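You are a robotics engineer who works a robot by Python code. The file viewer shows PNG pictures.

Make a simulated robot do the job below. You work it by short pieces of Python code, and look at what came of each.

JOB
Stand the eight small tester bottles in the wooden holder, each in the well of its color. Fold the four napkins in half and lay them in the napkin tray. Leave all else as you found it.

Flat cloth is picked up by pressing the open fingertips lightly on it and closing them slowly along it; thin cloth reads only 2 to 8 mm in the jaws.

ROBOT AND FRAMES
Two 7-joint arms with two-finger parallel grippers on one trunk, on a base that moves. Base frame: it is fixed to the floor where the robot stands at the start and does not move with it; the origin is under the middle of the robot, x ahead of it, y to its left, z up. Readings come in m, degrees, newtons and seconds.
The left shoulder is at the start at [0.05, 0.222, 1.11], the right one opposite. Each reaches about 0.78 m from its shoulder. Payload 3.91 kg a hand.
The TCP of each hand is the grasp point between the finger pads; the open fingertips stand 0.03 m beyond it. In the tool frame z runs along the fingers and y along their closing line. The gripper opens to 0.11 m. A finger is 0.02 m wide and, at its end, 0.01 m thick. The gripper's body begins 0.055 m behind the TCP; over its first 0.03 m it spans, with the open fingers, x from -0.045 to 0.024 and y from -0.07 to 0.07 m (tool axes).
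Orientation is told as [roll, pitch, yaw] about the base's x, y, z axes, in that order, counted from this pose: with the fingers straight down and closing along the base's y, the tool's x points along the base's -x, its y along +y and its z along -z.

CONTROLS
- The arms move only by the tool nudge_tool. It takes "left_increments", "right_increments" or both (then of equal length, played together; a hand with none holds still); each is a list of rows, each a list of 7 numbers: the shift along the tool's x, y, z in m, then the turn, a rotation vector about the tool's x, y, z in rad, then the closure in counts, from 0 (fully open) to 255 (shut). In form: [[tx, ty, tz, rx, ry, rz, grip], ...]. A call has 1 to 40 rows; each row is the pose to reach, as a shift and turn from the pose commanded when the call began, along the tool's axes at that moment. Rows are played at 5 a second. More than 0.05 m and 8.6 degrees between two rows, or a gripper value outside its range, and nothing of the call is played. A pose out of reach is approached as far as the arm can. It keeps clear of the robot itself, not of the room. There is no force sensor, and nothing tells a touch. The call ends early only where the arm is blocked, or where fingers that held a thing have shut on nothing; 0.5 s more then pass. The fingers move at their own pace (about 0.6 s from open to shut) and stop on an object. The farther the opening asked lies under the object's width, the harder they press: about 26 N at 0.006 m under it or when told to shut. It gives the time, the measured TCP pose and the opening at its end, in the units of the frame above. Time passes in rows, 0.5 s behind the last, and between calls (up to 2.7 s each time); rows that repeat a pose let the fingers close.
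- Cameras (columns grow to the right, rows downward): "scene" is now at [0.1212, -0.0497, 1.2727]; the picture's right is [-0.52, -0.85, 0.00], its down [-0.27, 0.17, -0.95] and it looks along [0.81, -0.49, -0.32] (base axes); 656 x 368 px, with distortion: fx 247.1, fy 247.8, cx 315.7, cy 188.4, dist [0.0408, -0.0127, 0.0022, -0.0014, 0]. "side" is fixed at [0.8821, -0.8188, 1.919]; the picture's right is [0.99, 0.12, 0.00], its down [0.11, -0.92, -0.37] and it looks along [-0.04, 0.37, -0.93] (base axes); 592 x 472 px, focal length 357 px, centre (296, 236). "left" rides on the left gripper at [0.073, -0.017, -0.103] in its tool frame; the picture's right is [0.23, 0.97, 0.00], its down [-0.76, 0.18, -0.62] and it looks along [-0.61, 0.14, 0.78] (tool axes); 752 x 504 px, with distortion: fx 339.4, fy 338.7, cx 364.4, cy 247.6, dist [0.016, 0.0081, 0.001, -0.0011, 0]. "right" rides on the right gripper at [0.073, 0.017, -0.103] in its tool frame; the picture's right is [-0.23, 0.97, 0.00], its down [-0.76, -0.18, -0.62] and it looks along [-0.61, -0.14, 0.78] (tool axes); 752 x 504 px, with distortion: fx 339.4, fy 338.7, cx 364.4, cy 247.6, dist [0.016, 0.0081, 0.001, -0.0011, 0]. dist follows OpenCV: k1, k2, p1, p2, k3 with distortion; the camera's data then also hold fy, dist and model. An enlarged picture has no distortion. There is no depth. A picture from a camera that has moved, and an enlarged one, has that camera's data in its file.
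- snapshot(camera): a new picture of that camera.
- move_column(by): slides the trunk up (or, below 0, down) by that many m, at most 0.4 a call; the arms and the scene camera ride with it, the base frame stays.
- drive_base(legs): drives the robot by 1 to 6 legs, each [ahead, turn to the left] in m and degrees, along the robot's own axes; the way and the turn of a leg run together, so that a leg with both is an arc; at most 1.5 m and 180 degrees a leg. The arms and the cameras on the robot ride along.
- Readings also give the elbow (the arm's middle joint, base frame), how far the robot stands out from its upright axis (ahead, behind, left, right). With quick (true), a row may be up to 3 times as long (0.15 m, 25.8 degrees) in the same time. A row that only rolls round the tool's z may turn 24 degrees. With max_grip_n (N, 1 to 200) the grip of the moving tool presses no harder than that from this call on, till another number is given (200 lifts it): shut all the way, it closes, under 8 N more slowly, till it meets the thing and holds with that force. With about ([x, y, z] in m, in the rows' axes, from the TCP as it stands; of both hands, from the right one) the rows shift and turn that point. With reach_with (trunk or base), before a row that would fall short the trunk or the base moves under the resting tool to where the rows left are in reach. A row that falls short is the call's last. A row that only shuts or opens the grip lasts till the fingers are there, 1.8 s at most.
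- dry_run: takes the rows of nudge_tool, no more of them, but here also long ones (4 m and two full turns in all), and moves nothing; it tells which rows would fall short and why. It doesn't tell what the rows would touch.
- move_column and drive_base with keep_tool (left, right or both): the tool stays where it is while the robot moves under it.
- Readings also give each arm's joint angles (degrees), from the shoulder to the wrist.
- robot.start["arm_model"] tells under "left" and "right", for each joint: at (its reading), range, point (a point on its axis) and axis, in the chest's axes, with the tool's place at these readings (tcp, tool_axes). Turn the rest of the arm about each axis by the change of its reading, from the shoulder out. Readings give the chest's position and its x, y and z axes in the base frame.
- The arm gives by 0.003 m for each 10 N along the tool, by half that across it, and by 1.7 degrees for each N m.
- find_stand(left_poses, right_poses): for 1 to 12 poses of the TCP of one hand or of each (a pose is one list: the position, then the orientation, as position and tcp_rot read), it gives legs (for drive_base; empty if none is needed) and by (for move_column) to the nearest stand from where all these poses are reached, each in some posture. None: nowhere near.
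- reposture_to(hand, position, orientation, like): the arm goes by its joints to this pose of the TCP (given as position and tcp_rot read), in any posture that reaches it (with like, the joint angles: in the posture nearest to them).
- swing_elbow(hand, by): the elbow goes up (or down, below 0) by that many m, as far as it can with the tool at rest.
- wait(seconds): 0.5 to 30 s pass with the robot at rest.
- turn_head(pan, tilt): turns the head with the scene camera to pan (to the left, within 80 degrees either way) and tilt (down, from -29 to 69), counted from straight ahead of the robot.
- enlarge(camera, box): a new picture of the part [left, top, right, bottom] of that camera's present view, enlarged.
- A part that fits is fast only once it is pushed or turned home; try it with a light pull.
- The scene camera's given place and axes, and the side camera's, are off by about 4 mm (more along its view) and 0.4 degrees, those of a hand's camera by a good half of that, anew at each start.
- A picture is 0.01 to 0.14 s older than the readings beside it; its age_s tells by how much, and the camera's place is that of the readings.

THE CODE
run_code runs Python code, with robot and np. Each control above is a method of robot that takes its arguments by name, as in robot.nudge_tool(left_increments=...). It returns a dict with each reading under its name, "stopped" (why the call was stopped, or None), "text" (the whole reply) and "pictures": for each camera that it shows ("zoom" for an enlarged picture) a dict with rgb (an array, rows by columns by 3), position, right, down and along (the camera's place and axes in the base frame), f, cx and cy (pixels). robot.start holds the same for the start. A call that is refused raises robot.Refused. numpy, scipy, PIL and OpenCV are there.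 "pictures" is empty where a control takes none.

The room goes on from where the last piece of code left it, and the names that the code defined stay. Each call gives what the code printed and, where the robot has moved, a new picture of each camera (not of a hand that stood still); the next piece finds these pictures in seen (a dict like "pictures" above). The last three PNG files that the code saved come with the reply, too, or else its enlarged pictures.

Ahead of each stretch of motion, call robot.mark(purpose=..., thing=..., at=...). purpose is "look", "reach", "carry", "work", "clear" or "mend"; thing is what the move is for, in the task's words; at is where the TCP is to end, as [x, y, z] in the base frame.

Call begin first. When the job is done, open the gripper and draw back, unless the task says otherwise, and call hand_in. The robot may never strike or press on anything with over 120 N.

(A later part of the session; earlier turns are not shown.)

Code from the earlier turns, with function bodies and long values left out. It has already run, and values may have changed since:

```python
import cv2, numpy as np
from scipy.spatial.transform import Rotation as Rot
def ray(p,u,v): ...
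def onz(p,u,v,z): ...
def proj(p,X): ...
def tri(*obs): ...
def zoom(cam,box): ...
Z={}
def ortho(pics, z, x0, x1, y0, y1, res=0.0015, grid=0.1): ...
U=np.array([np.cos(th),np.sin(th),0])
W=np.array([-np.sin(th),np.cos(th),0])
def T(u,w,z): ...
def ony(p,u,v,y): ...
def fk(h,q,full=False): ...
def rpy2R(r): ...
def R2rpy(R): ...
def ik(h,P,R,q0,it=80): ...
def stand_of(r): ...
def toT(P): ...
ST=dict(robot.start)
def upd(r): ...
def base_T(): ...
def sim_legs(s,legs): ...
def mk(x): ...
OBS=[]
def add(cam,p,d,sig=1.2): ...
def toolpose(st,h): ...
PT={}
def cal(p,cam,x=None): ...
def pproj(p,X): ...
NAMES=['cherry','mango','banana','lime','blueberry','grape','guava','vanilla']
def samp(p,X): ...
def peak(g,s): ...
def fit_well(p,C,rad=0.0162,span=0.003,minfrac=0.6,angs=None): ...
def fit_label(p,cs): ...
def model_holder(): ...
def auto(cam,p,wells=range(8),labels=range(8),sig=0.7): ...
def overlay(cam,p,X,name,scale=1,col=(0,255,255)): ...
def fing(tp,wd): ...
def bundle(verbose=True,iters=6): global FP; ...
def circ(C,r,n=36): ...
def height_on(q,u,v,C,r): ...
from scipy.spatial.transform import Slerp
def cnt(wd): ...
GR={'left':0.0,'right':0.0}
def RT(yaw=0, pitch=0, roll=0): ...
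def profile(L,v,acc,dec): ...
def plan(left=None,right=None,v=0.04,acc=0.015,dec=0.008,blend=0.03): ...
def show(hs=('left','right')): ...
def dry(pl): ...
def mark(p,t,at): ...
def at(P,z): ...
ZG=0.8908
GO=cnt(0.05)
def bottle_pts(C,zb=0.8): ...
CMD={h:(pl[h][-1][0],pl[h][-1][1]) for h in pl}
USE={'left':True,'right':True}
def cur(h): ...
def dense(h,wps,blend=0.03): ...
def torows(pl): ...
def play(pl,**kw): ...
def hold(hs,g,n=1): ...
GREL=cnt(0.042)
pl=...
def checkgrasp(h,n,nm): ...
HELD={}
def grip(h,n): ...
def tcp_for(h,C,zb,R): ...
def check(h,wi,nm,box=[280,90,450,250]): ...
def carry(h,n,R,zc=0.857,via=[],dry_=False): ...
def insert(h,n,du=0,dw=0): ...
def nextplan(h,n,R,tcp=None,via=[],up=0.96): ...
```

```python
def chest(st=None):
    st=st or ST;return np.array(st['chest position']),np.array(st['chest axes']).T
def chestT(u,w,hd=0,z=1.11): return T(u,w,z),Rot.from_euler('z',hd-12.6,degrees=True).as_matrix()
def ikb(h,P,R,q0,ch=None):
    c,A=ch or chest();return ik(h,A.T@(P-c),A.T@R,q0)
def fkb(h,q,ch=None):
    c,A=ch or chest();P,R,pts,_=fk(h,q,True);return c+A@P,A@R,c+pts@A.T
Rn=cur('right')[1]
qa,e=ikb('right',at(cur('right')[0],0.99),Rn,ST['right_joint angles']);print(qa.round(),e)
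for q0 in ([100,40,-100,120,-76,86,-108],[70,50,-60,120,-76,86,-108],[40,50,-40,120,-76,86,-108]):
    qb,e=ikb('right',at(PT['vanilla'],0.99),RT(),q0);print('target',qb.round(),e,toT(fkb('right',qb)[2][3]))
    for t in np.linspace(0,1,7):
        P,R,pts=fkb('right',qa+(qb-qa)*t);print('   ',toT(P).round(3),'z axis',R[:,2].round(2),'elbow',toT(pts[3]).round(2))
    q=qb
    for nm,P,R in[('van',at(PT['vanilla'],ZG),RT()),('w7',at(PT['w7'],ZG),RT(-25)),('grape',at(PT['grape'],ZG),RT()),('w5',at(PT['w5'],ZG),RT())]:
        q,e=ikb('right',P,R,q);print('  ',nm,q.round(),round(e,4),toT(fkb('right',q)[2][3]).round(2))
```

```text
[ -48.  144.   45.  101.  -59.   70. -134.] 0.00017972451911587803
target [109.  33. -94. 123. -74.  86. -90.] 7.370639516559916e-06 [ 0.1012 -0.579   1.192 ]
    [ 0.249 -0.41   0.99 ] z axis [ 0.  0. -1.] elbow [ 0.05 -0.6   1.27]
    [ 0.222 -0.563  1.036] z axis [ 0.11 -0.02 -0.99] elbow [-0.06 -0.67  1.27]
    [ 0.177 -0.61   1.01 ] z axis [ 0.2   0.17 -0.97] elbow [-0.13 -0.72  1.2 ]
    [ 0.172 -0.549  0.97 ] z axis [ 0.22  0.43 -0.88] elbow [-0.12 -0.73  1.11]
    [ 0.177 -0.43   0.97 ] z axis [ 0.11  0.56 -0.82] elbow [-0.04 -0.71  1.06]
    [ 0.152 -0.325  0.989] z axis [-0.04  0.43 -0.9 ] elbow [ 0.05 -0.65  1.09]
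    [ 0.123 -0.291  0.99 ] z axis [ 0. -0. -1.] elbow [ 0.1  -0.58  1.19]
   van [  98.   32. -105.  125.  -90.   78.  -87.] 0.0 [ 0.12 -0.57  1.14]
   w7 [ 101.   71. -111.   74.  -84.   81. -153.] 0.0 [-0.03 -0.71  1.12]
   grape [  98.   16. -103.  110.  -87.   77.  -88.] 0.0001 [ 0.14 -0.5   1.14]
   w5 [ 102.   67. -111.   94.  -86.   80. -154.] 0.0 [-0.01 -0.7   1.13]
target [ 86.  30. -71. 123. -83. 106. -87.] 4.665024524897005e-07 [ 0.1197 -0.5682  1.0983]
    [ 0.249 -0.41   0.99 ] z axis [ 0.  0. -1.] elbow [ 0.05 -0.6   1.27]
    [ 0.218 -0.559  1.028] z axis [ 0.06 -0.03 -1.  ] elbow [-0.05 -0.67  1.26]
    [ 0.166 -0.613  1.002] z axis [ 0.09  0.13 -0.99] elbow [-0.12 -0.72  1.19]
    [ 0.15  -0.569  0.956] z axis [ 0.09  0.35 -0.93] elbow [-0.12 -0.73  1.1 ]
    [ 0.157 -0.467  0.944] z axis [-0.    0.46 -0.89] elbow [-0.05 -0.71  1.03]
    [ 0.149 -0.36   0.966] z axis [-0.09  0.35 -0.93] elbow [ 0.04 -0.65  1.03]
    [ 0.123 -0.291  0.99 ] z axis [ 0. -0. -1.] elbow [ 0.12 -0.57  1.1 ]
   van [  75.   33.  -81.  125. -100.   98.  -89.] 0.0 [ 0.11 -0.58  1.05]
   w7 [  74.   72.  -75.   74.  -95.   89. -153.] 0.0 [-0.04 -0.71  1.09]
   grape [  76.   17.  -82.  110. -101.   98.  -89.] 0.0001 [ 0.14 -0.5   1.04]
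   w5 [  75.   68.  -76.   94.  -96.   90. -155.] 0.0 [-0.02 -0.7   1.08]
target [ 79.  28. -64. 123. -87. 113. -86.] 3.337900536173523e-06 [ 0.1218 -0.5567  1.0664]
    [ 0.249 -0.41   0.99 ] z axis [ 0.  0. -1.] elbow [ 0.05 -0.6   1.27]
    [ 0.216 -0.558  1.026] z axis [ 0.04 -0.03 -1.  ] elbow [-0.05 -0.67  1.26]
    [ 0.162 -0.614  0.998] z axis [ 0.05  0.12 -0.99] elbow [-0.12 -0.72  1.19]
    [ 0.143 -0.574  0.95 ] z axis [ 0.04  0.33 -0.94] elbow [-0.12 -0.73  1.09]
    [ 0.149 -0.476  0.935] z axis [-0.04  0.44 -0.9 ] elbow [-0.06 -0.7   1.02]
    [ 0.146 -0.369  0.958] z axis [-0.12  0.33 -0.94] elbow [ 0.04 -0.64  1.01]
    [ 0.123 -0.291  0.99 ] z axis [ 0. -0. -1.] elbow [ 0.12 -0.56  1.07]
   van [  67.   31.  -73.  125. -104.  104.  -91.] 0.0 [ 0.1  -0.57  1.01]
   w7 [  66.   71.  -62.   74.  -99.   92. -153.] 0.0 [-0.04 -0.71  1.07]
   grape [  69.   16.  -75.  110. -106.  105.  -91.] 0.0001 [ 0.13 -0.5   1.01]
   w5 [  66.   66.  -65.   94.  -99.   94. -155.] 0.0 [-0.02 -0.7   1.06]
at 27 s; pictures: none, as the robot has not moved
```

```python
def release(h,n):
    mark('clear',n.capitalize()+' tester bottle',ST[h+'_position']);play(hold([h],GREL))
release('right','banana')
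mark('reach','Vanilla tester bottle',at(PT['vanilla'],ZG))
play(plan(right=[(at(cur('right')[0],0.99),None,GO)],dec=0.015))
tgt=at(PT['vanilla'],0.98)
r=upd(robot.reposture_to(hand='right',position=[float(a) for a in tgt],orientation=[0,0,-12.6],like=[109,33,-94,123,-74,86,-90]));print(r['text'])
CMD['right']=(tgt,RT());USE['right']=True;show()
if np.linalg.norm(toolpose(ST,'right')[0]-tgt)<0.004:
    play(plan(right=[(at(PT['vanilla'],ZG),RT())]));show(['right']);checkgrasp('right','vanilla','o1.png')
```

```text
lag right [-0.6  0.5 -0.7]
  lag right [-2.  -0.1 -0.2]
t: 34.4
left_position: [0.9156, -0.3271, 0.9614]
left_tcp_rot: [0.4, -34.8, -12.4]
left_width: 0.0506
left_joint angles: [103.4, 20.9, -109.2, 79.3, -107.2, 61.3, -113.4]
left_elbow: [0.682, -0.051, 1.169]
right_position: [0.5882, -0.4302, 0.9796]
right_tcp_rot: [0.1, -0.2, -12.6]
right_width: 0.0505
right_joint angles: [107.7, 32.9, -95.2, 124.1, -75.3, 85.4, -90.0]
right_elbow: [0.506, -0.706, 1.187]
trunk travel left (down, up): [-0.352, 0.13]
robot x, y, heading: [0.2968, -0.2858, -12.4]
stands out: [0.64, 0.29, 0.38, 0.43]
chest position: [0.294, -0.2829, 1.1096]
chest axes: [[0.976, -0.2178, 0.0], [0.2178, 0.976, 0.0], [0.0, 0.0, 1.0]]
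head pan, tilt: [-7.9, 48.0]
left T [ 0.4199 -0.1195  0.9614] rpyT [  0.4 -34.8   0.2] w 0.0506 q [103.4, 20.9, -109.2, 79.3, -107.2, 61.3, -113.4] elbow [0.132 0.099 1.169]
right T [ 0.1229 -0.2915  0.9796] rpyT [ 0.1 -0.2  0. ] w 0.0505 q [107.7, 32.9, -95.2, 124.1, -75.3, 85.4, -90.0] elbow [ 0.103 -0.579  1.187]
t 34.4 base [-0.193  -0.2142  0.2   ] chest z 1.1096 stopped None
  lag right [-0.3  0.3 -0.2]
right T [ 0.1226 -0.2911  0.8906] rpyT [ 0.1 -0.1  0. ] w 0.0505 q [98.8, 31.5, -105.0, 125.2, -89.9, 77.1, -87.2] elbow [ 0.115 -0.573  1.144]
t 35.9 base [-0.193  -0.2142  0.2   ] chest z 1.1091 stopped None
at 36 s; pictures: scene, right, side, o1.png
```

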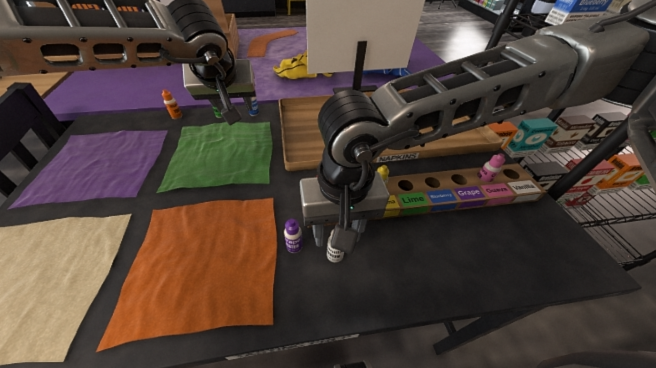

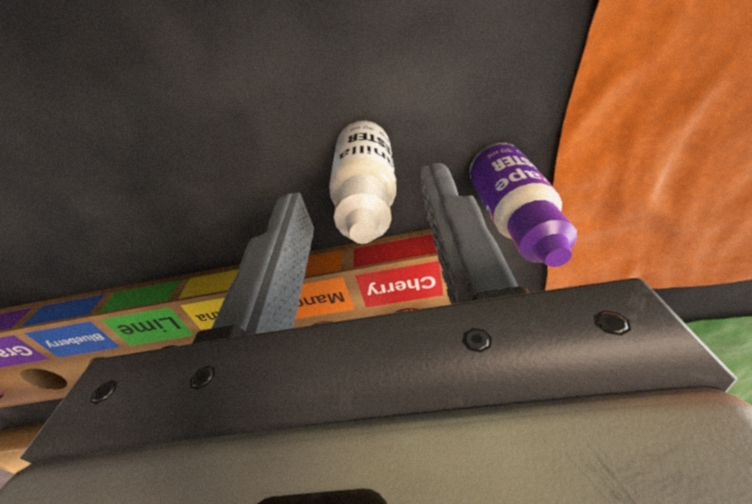

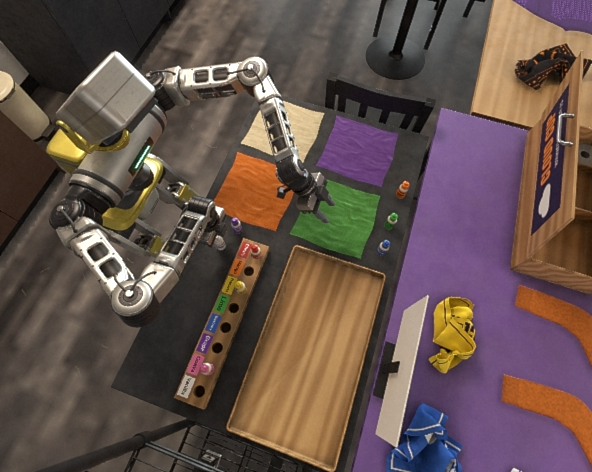

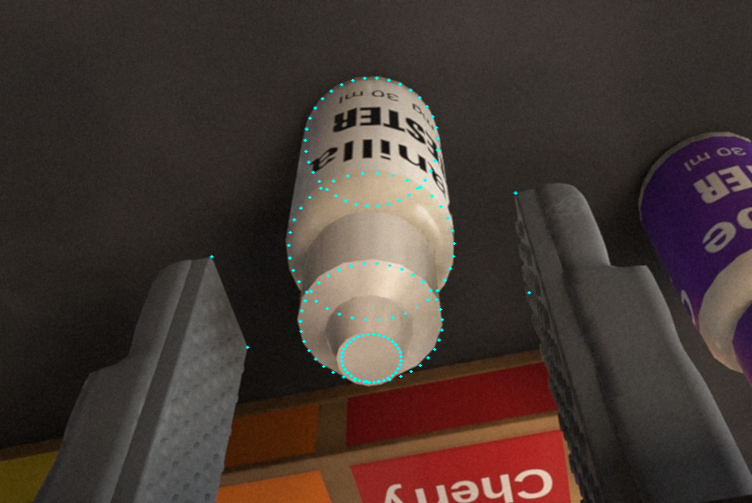

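```python
o1,d1=ray(cal(Z['shelf'],'scene'),473,25)
o2,d2=ray(cal(Z['shelf2'],'side'),280,410)
t=np.linalg.solve(np.array([d1[:2],-d2[:2]]).T,(o2-o1)[:2]);post=toT(o1+t[0]*d1);print('post',post,toT(o2+t[1]*d2))
if post[1]<-0.818 and grip('right','vanilla'):
    via=[(T(0.185,-0.69,0.947),RT(-20))]
    carry('right','vanilla',RT(-20),via=via,dry_=True)
    carry('right','vanilla',RT(-20),via=via)
```

```text
post [ 0.2177 -0.8332  1.4183] [ 0.2177 -0.8332  1.0233]
  lag right [ 0.3  0.4 -0.3]
width 0.0217 bottom in tool [0.0004 0.     0.0905]
dry {'right': 18} every row is in reach
  lag right [ 0.7 -0.4  0.2]
right T [ 0.252  -0.7209  0.9267] rpyT [ -0.1   0.1 -20. ] w 0.0217 q [101.3, 71.8, -104.3, 74.3, -85.7, 87.7, -158.0] elbow [-0.036 -0.711  1.127]
t 41.6 base [-0.193  -0.2142  0.2   ] chest z 1.1104 stopped None
bottle bottom - well [ 0.5 -0.5  6.2]
at 42 s; pictures: scene, right, side, o1.png
```

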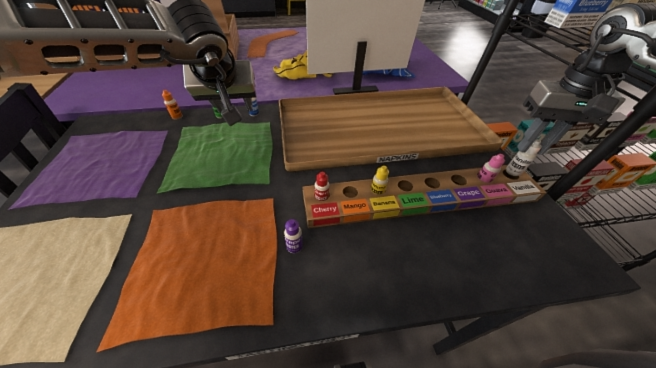

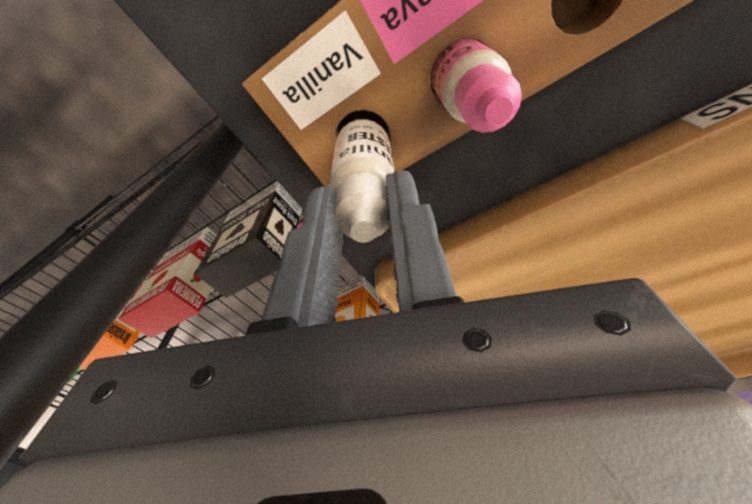

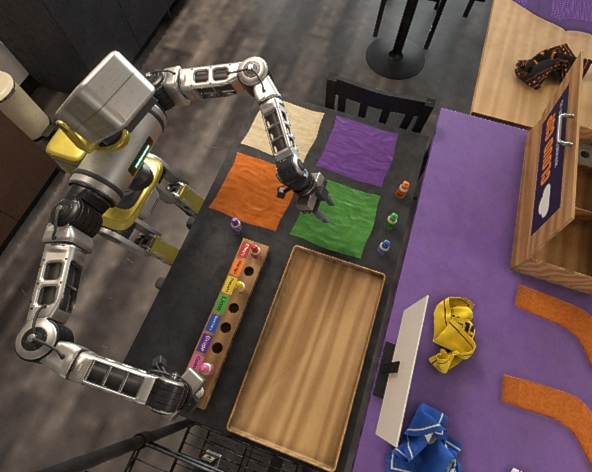

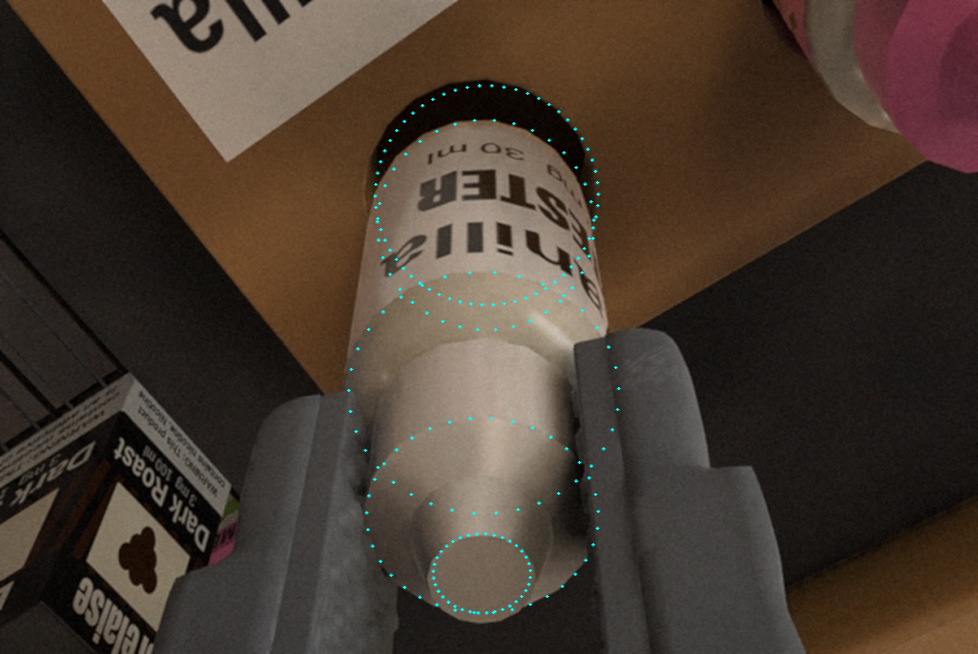

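```python
insert('right','vanilla',du=-0.001)
dry(nextplan('right','grape',RT(),up=0.965))
```

```text
lag right [ 0.2 -0.3  1.6]
right T [ 0.2505 -0.7208  0.8986] rpyT [ -0.1   0.1 -20. ] w 0.0217 q [97.8, 71.9, -105.0, 74.5, -85.7, 83.5, -157.9] elbow [-0.036 -0.711  1.12 ]
t 43.0 base [-0.193  -0.2142  0.2   ] chest z 1.1105 stopped None
bottle bottom - well [ -1.   -0.4 -21.9]
dry {'right': 20} every row is in reach
at 43 s; pictures: scene, right, side, o1.png
```

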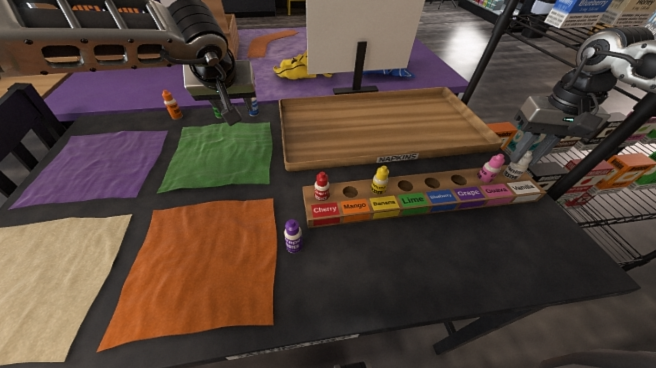

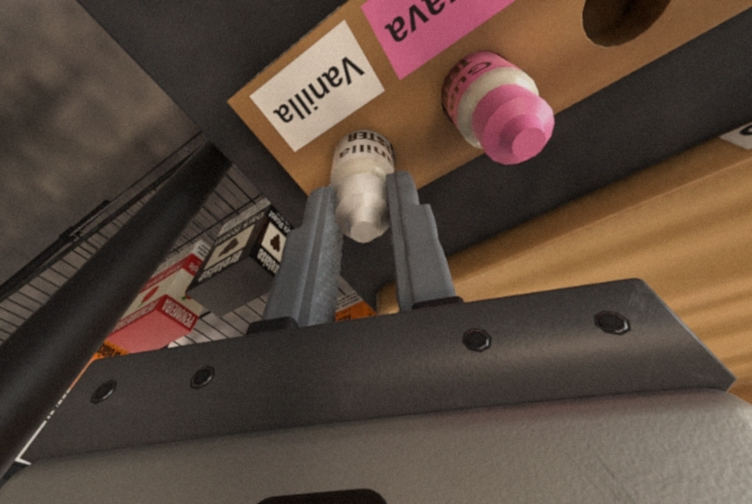

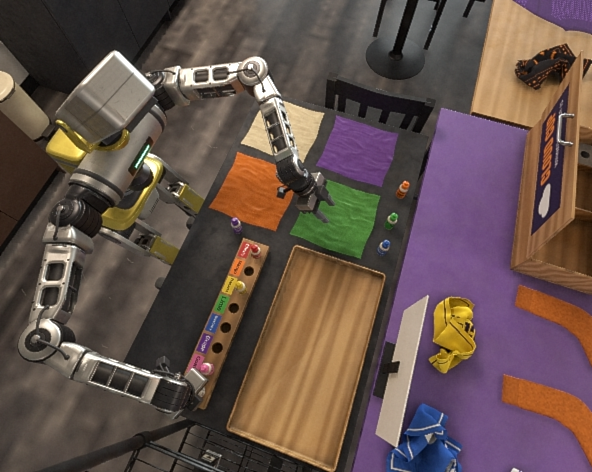

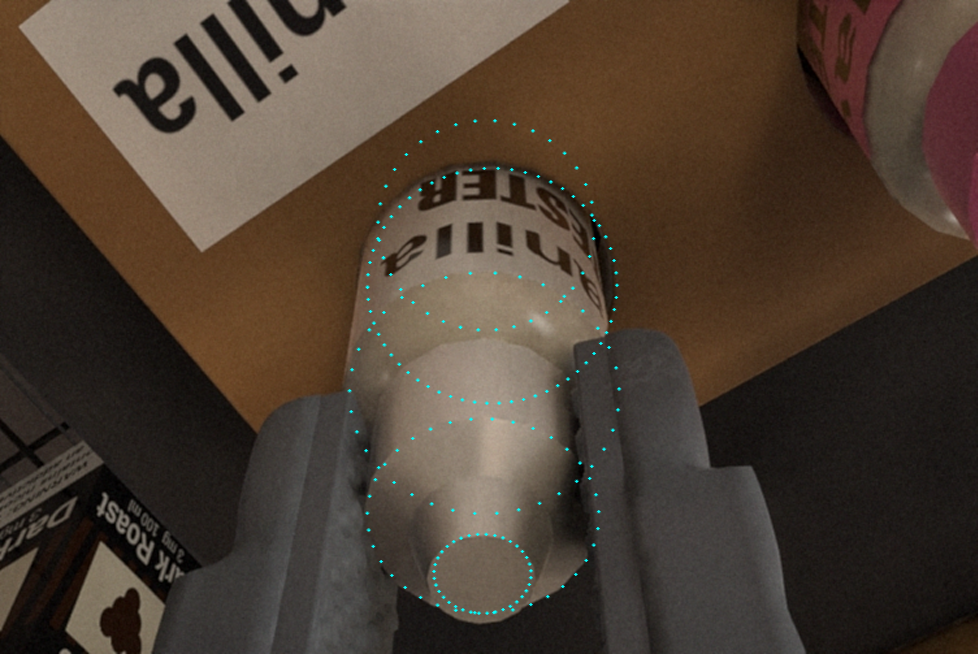

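```python
release('right','vanilla')
mark('reach','Grape tester bottle',at(PT['grape'],ZG))
play(nextplan('right','grape',RT(),up=0.965));show(['right']);checkgrasp('right','grape','o2.png')
if np.linalg.norm(toolpose(ST,'right')[0]-at(PT['grape'],ZG))<0.002 and grip('right','grape'):
    carry('right','grape',RT(),via=[(T(0.19,-0.47,0.9475),RT())])
```

```text
lag right [ 0.1 -0.2 -0.6]
  lag right [-0.2 -0.1 -0.3]
right T [ 0.1517 -0.2181  0.8905] rpyT [-0.  -0.1 -0.1] w 0.0507 q [98.1, 16.3, -103.8, 109.9, -86.6, 76.6, -87.6] elbow [ 0.142 -0.499  1.146]
t 48.0 base [-0.193  -0.2142  0.2   ] chest z 1.1101 stopped None
  lag right [-0.2 -0.1 -0.4]
width 0.0217 bottom in tool [-0.      0.      0.0904]
  lag right [-84.4 282.5  21. ]
STOPPED t: 51.2
left_position: [0.9153, -0.3274, 0.9616]
left_tcp_rot: [0.4, -34.8, -12.4]
left_width: 0.0506
left_joint angles: [103.4, 21.0, -109.1, 79.3, -107.2, 61.5, -113.5]
left_elbow: [0.682, -0.051, 1.169]
right_position: [0.6254, -0.4614, 0.9474]
right_tcp_rot: [0.2, -0.2, -12.6]
right_width: 0.0069
right_joint angles: [104.8, 35.9, -100.6, 118.2, -80.4, 82.7, -99.4]
right_elbow: [0.499, -0.719, 1.17]
right joints allow a turn about the tool's z of: [290.0, -70.0]
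trunk travel left (down, up): [-0.351, 0.132]
robot x, y, heading: [0.2967, -0.2858, -12.4]
stands out: [0.64, 0.29, 0.38, 0.44]
chest position: [0.2937, -0.2833, 1.1089]
chest axes: [[0.976, -0.2177, 0.0002], [0.2177, 0.976, 0.0005], [-0.0003, -0.0005, 1.0]]
head pan, tilt: [-7.9, 48.0]
stopped in row 6 (right hand): the held thing left the tool; the commanded pose is now the measured one
right T [ 0.166  -0.3139  0.9474] rpyT [ 0.2 -0.2 -0. ] w 0.0069 q [104.8, 35.9, -100.6, 118.2, -80.4, 82.7, -99.4] elbow [ 0.099 -0.593  1.17 ]
t 51.2 base [-0.1931 -0.2142  0.2   ] chest z 1.1089 stopped stopped in row 6 (right hand): the held thing left the tool; the commanded pose is now the measured one
bottle bottom - well [-84.1 282.8  27. ]
at 51 s; pictures: scene, right, side, o2.png, o1.png
```

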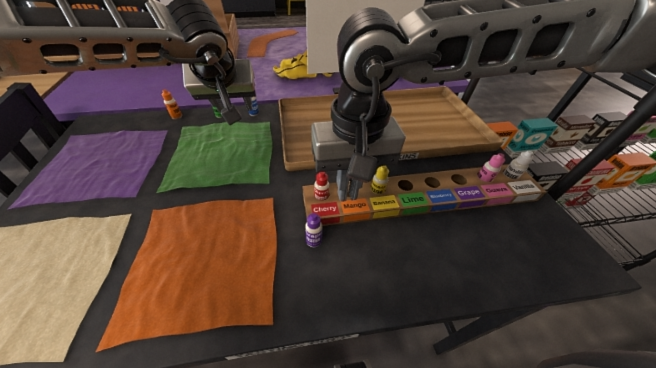

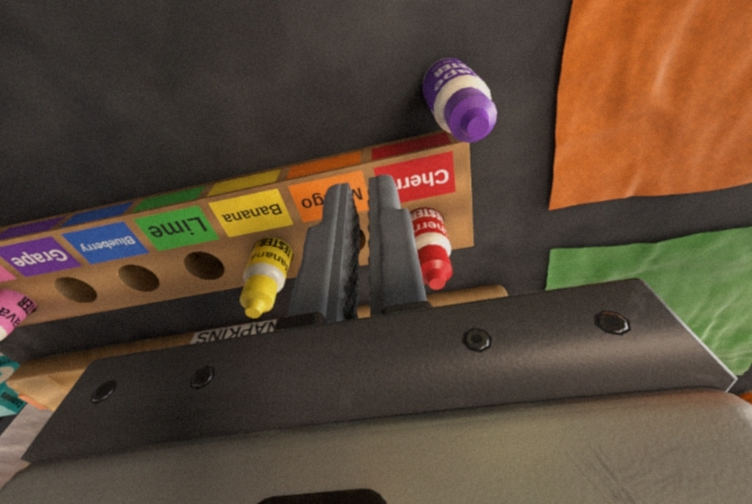

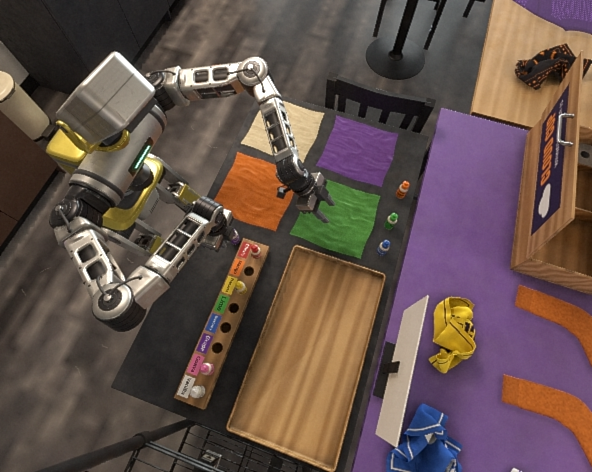

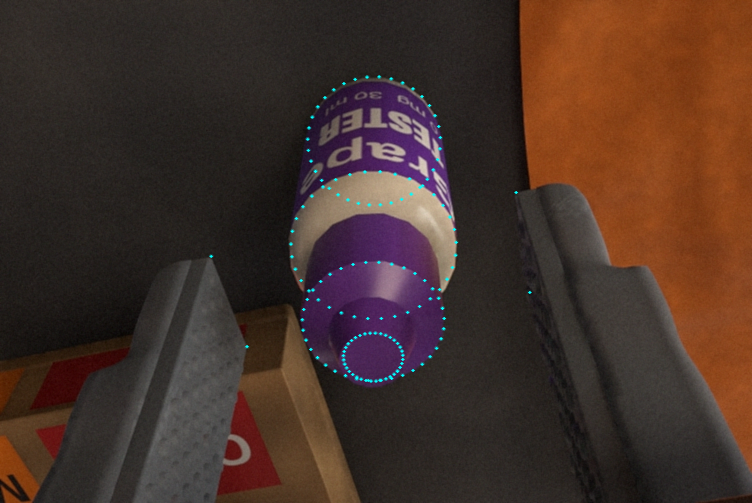

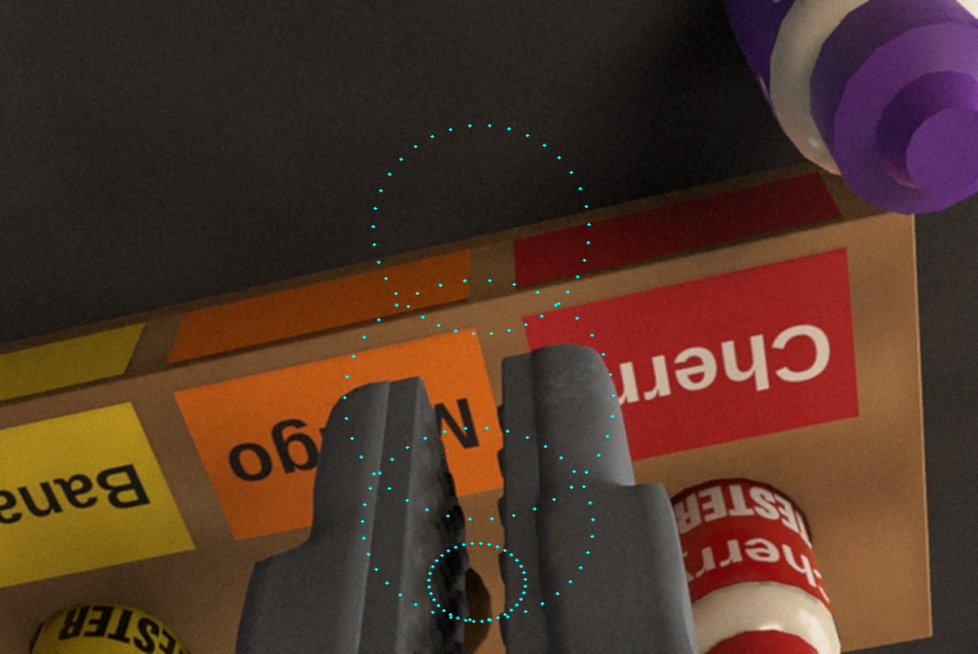

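```python
Z['g1']=zoom('right',[400,40,520,160]);Z['g2']=zoom('scene',[280,200,350,255]);Z['g3']=zoom('side',[205,205,300,281])
for k in('g1','g2','g3'): print(k,{a:b for a,b in Z[k].items() if a in('f','cx','cy')})
```

```text
g1 {'f': 1431.7, 'cx': -26.4, 'cy': 872.9}
g2 {'f': 1688.8, 'cx': 332.7, 'cy': -78.9}
g3 {'f': 2215.8, 'cx': 566.2, 'cy': 192.5}
at 51 s; pictures: 111_zoom.png, 112_zoom.png, 113_zoom.png
```

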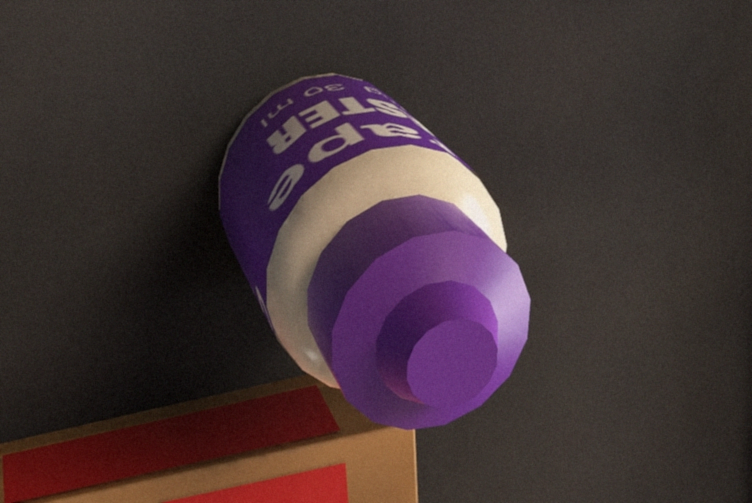

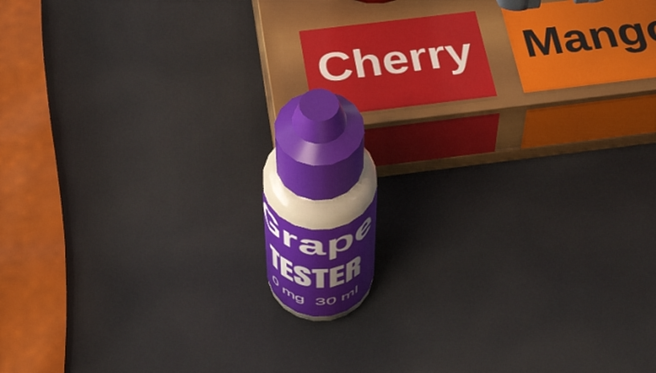

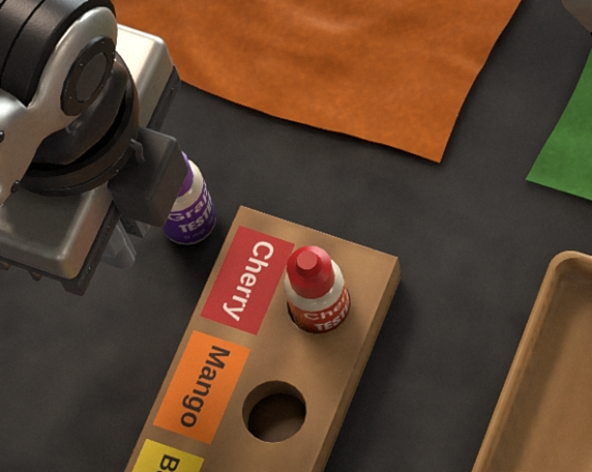

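```python
X,e=tri((cal(Z['g1'],'right'),451,362),(cal(Z['g2'],'scene'),319,104));print(toT(X),e)
X=onz(cal(Z['g1'],'right'),451,362,0.8851);print(toT(X),toT(onz(cal(Z['g2'],'scene'),319,104,0.8851)))
PT['grape']=X
OBS[:]=[o for o in OBS if o[2] not in('grape',)]
ZB=0.8625
mark('mend','Grape tester bottle, which slipped out',at(X,ZB))
P=cur('right')[0]
pl=plan(right=[(P+[0,0,0.002]+0.4*(at(X,P[2])-P),RT(),cnt(0.052)),(at(X,0.945),RT(),cnt(0.052)),(at(X,ZB),RT())],v=0.025,blend=0.02)
play(pl);show(['right']);checkgrasp('right','grape','o1.png');
```

```text
[ 0.1584 -0.256   0.8858] [0.0001, 0.0001]
[ 0.1585 -0.256   0.8851] [ 0.159  -0.256   0.8851]
  lag right [-0.   0.4 -0.7]
right T [ 0.1585 -0.2556  0.8618] rpyT [-0.2 -0.1  0.1] w 0.0524 q [96.5, 22.8, -107.3, 112.9, -90.3, 74.3, -90.8] elbow [ 0.134 -0.532  1.131]
t 53.4 base [-0.193  -0.2142  0.2   ] chest z 1.105 stopped None
at 53 s; pictures: scene, right, side, o1.png
```

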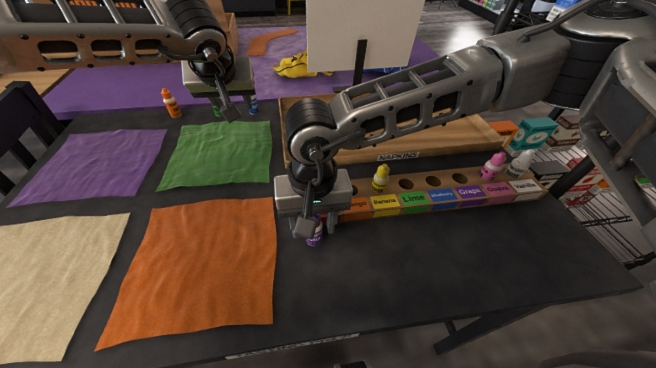

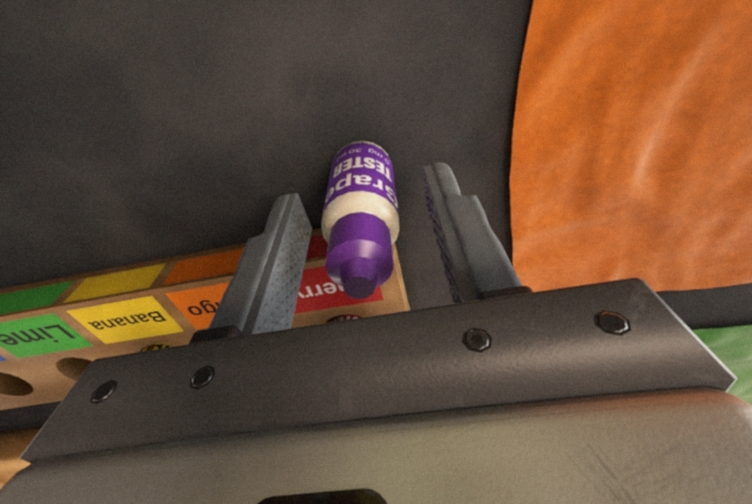

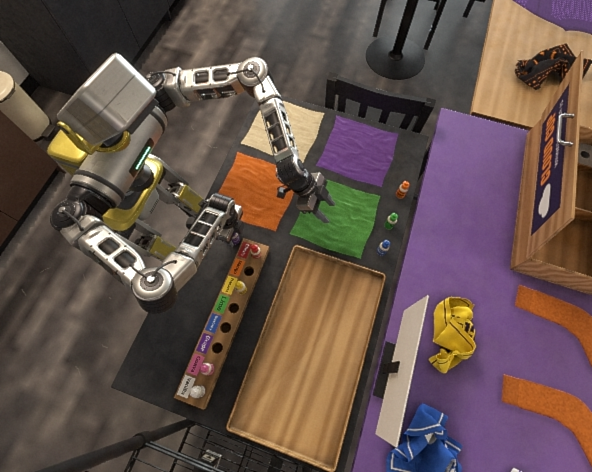

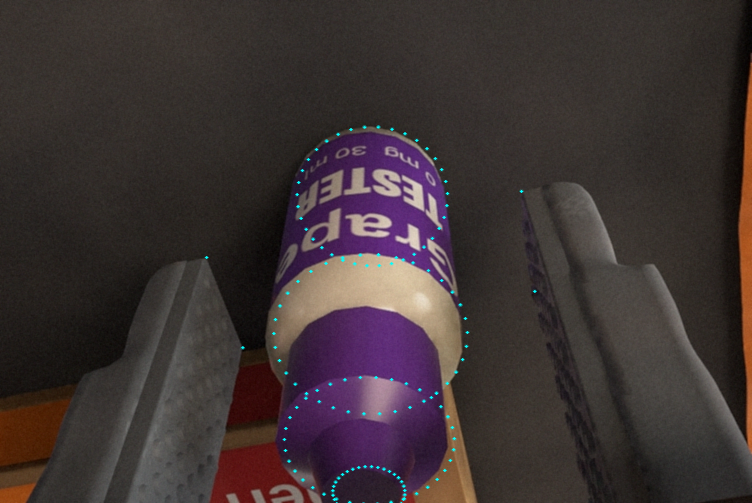

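```python
def grip(h,n):
    mark('reach',n.capitalize()+' tester bottle',ST[h+'_position'])
    play(hold([h],255),max_grip_n=15)
    P,R=toolpose(ST,h);b=R.T@(at(PT[n],0.8)-P);b[1]=0
    HELD[h]=(b,R.T@np.array([0,0,1.]));print('width',ST[h+'_width'],'bottom in tool',b)
    return 0.026<ST[h+'_width']<0.033
def carry(h,n,R,zc=0.852,via=[],dry_=False):
    wi=NAMES.index(n);C=PT['w%d'%wi];P,Rn=cur(h);b=P+Rn@HELD[h][0]
    wps=[(tcp_for(h,b,zc,Rn),Rn)]+via+[(tcp_for(h,C,zc,R),R),(tcp_for(h,C,0.836,R),R)]
    pl=plan(**{h:wps},blend=0.03,v=0.033,acc=0.008,dec=0.006)
    if dry_: return dry(pl)
    mark('carry',n.capitalize()+' tester bottle to its well',wps[-1][0]);play(pl);show([h]);check(h,wi,'o1.png',[270,100,460,270])
if grip('right','grape'):
    carry('right','grape',RT(),via=[(T(0.185,-0.48,0.914),RT())])
```

```text
lag right [ 0.   0.2 -0.4]
width 0.029 bottom in tool [0.0002 0.     0.0621]
  lag right [-0.  -0.5  0.1]
right T [ 0.2507 -0.5968  0.8982] rpyT [-0.2 -0.1  0.1] w 0.029 q [101.5, 67.4, -108.6, 94.0, -86.4, 81.7, -154.4] elbow [-0.015 -0.701  1.128]
t 59.0 base [-0.193  -0.2142  0.2   ] chest z 1.1085 stopped None
bottle bottom - well [ 0.1 -0.7  6.1]
at 59 s; pictures: scene, right, side, o1.png
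```

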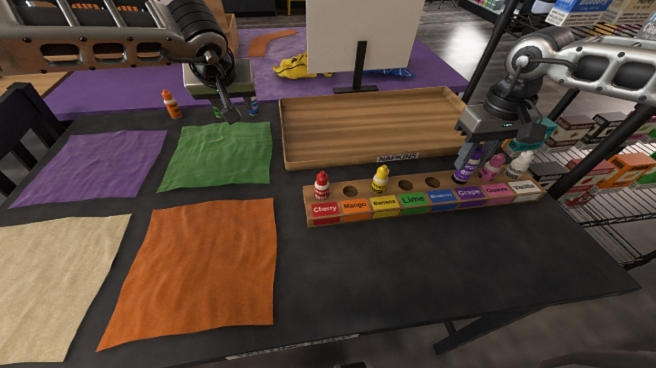

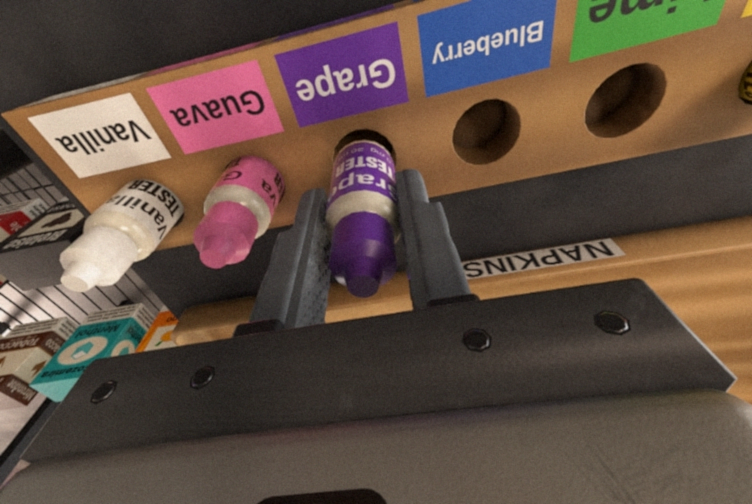

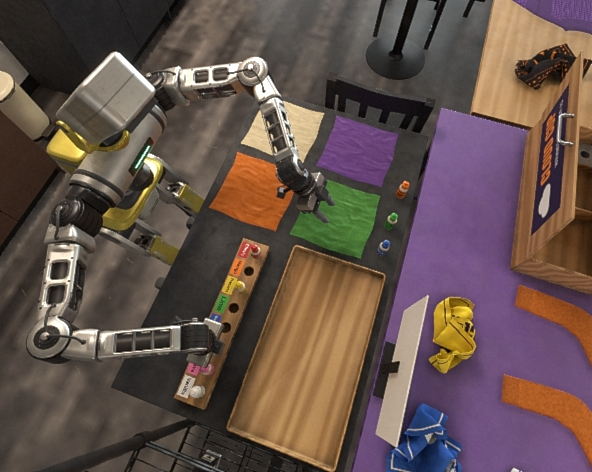

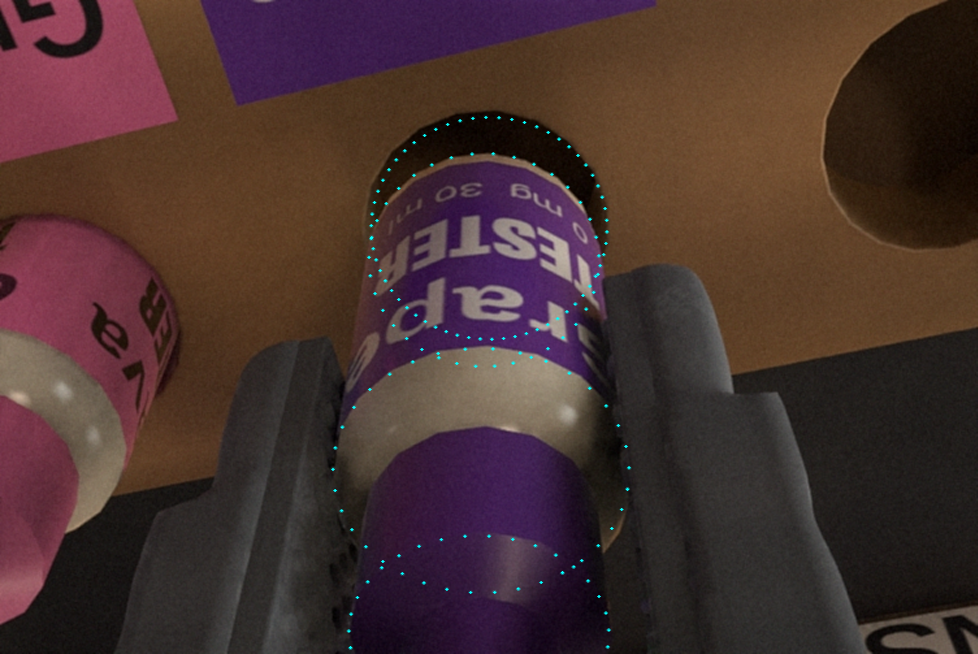

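```python
insert('right','grape',du=-0.0008)
def grasp_tcp(C,R,zb=0.8,hc=0.046,back=0.018): return at(C,zb+hc)-back*R[:,2]
def best(h,P,R,ch,q0):
    q,e=ikb(h,P,R,q0,ch);return q,e
qL=ST['left_joint angles']
for (u0,w0,hd,zc) in [(-0.193,-0.214,-35,1.11),(-0.193,-0.214,-45,1.11),(-0.16,-0.225,-35,1.11),(-0.15,-0.23,-30,1.11),(-0.16,-0.225,-35,1.06)]:
    ch=chestT(u0,w0,hd,zc);print('stand',u0,w0,hd,zc)
    for tilt in (35,45):
        q=qL;out=[]
        for n,yw in(('blueberry',-5),('lime',0),('mango',12)):
            R=RT(yw,tilt);q,e=best('left',grasp_tcp(PT[n],R),R,ch,q);out.append((n,round(e,3),int(q[3])))
            R=RT(-5,tilt);q,e=best('left',grasp_tcp(PT['w%d'%NAMES.index(n)],R,0.806),R,ch,q);out.append((round(e,3),q.round().astype(int).tolist()))
        print('  ',tilt,out)
```

```text
lag right [0.3 0.2 1.5]
right T [ 0.2502 -0.5962  0.8701] rpyT [-0.2 -0.2  0.1] w 0.029 q [97.9, 66.9, -109.4, 93.5, -87.8, 77.7, -154.1] elbow [-0.012 -0.701  1.12 ]
t 60.5 base [-0.193  -0.2142  0.2   ] chest z 1.1086 stopped None
bottle bottom - well [ -0.3  -0.1 -22. ]
stand -0.193 -0.214 -35 1.11
   35 [('blueberry', np.float64(0.0), 48), (np.float64(0.0), [92, -3, -111, 72, -116, 82, -68]), ('lime', np.float64(0.0), 49), (np.float64(0.0), [96, 7, -114, 91, -117, 82, -60]), ('mango', np.float64(0.0), 29), (np.float64(0.0), [103, 26, -123, 120, -122, 82, -49])]
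   45 [('blueberry', np.float64(0.0), 59), (np.float64(0.0), [87, -4, -108, 74, -130, 90, -65]), ('lime', np.float64(0.0), 60), (np.float64(0.0), [88, 7, -109, 93, -132, 94, -58]), ('mango', np.float64(0.0), 46), (np.float64(0.0), [92, 26, -116, 121, -136, 97, -48])]
stand -0.193 -0.214 -45 1.11
   35 [('blueberry', np.float64(0.0), 60), (np.float64(0.0), [94, 11, -112, 85, -117, 85, -61]), ('lime', np.float64(0.0), 59), (np.float64(0.0), [97, 21, -115, 101, -118, 86, -54]), ('mango', np.float64(0.0), 41), (np.float64(0.0), [106, 38, -127, 128, -124, 85, -43])]
   45 [('blueberry', np.float64(0.0), 70), (np.float64(0.0), [89, 9, -110, 86, -129, 93, -57]), ('lime', np.float64(0.0), 68), (np.float64(0.0), [90, 19, -112, 103, -131, 97, -51]), ('mango', np.float64(0.0), 54), (np.float64(0.0), [94, 37, -121, 129, -136, 100, -41])]
stand -0.16 -0.225 -35 1.11
   35 [('blueberry', np.float64(0.0), 64), (np.float64(0.0), [91, -3, -108, 79, -118, 87, -63]), ('lime', np.float64(0.0), 64), (np.float64(0.0), [94, 8, -110, 97, -119, 89, -56]), ('mango', np.float64(0.0), 49), (np.float64(0.0), [99, 26, -118, 125, -124, 90, -45])]
   45 [('blueberry', np.float64(0.0), 72), (np.float64(0.0), [86, -4, -107, 80, -131, 95, -60]), ('lime', np.float64(0.0), 72), (np.float64(0.0), [86, 6, -107, 98, -133, 100, -54]), ('mango', np.float64(0.0), 60), (np.float64(0.0), [88, 25, -113, 126, -138, 105, -45])]
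stand -0.15 -0.23 -30 1.11
   35 [('blueberry', np.float64(0.0), 61), (np.float64(0.0), [90, -9, -108, 76, -118, 86, -65]), ('lime', np.float64(0.0), 62), (np.float64(0.0), [93, 2, -110, 94, -119, 88, -57]), ('mango', np.float64(0.0), 49), (np.float64(0.0), [98, 20, -116, 123, -124, 90, -47])]
   45 [('blueberry', np.float64(0.0), 70), (np.float64(0.0), [85, -10, -106, 77, -132, 94, -62]), ('lime', np.float64(0.0), 71), (np.float64(0.0), [85, 0, -106, 95, -134, 99, -56]), ('mango', np.float64(0.0), 60), (np.float64(0.0), [86, 19, -111, 124, -139, 105, -47])]
stand -0.16 -0.225 -35 1.06
   35 [('blueberry', np.float64(0.0), 66), (np.float64(0.0), [98, -2, -107, 81, -112, 89, -65]), ('lime', np.float64(0.0), 66), (np.float64(0.0), [101, 8, -108, 99, -112, 90, -57]), ('mango', np.float64(0.0), 53), (np.float64(0.0), [106, 27, -114, 127, -115, 91, -48])]
   45 [('blueberry', np.float64(0.0), 75), (np.float64(0.0), [94, -4, -106, 83, -124, 96, -61]), ('lime', np.float64(0.0), 76), (np.float64(0.0), [95, 6, -106, 101, -125, 100, -54]), ('mango', np.float64(0.0), 64), (np.float64(0.0), [98, 25, -111, 129, -127, 104, -45])]
at 61 s; pictures: scene, right, side, o1.png
```

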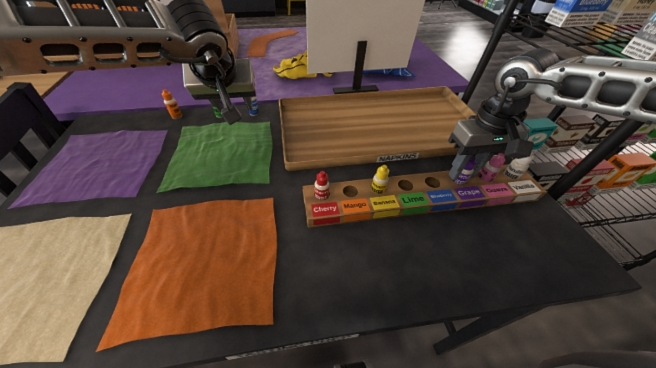

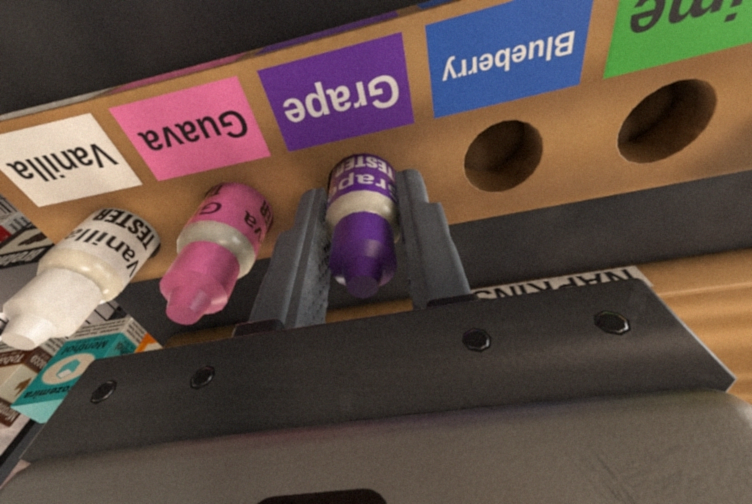

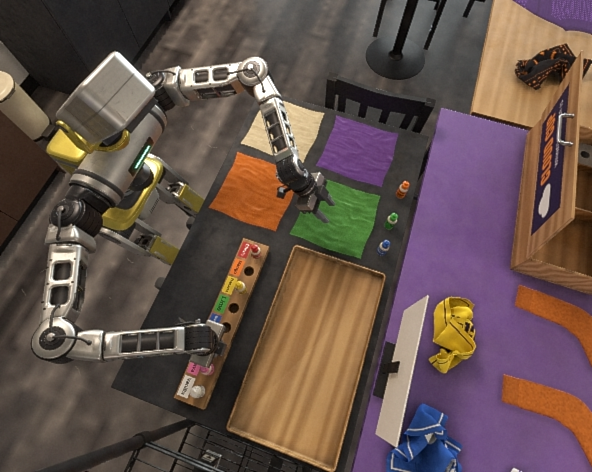

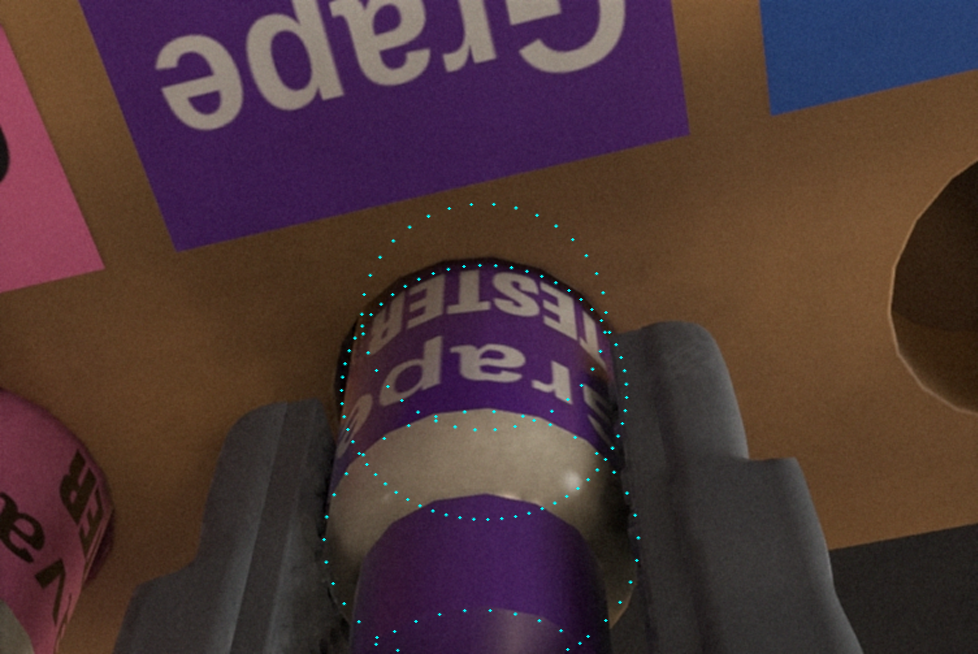

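```python
GREL=cnt(0.043)
release('right','grape')
park=T(0.07,-0.55,0.985)
mark('clear','Grape tester bottle',park)
pl=plan(right=[(at(cur('right')[0],0.965),),(park,RT(-20),GO)]);dry(pl);play(pl)
mark('reach','Blueberry tester bottle',at(PT['blueberry'],0.86))
r=upd(robot.drive_base(legs=[[0.04,0],[0,-30]],keep_tool='left'));print(r['stopped']);USE['left']=USE['right']=False;show()
```

```text
lag right [0.1 0.  0.3]
dry {'right': 11} every row is in reach
  lag right [-0.2  0.7  0.2]
stopped in leg 2: the robot was blocked (the scanner: something stands in the base's way); the commanded pose is now the measured one
left T [ 0.4187 -0.1135  0.9613] rpyT [  0.5 -34.8   0.6] w 0.0506 q [112.9, 59.9, -116.1, 114.5, -117.3, 72.9, -97.7] elbow [0.208 0.15  1.165]
right T [-0.0337 -0.6244  0.9855] rpyT [  0.1  -0.2 -42. ] w 0.049 q [112.7, 93.5, -95.4, 136.7, -78.4, 102.6, -115.2] elbow [-0.3   -0.715  1.108]
t 71.4 base [ -0.1564  -0.212  -21.8   ] chest z 1.109 stopped stopped in leg 2: the robot was blocked (the scanner: something stands in the base's way); the commanded pose is now the measured one
at 71 s; pictures: scene, right, left, side
```

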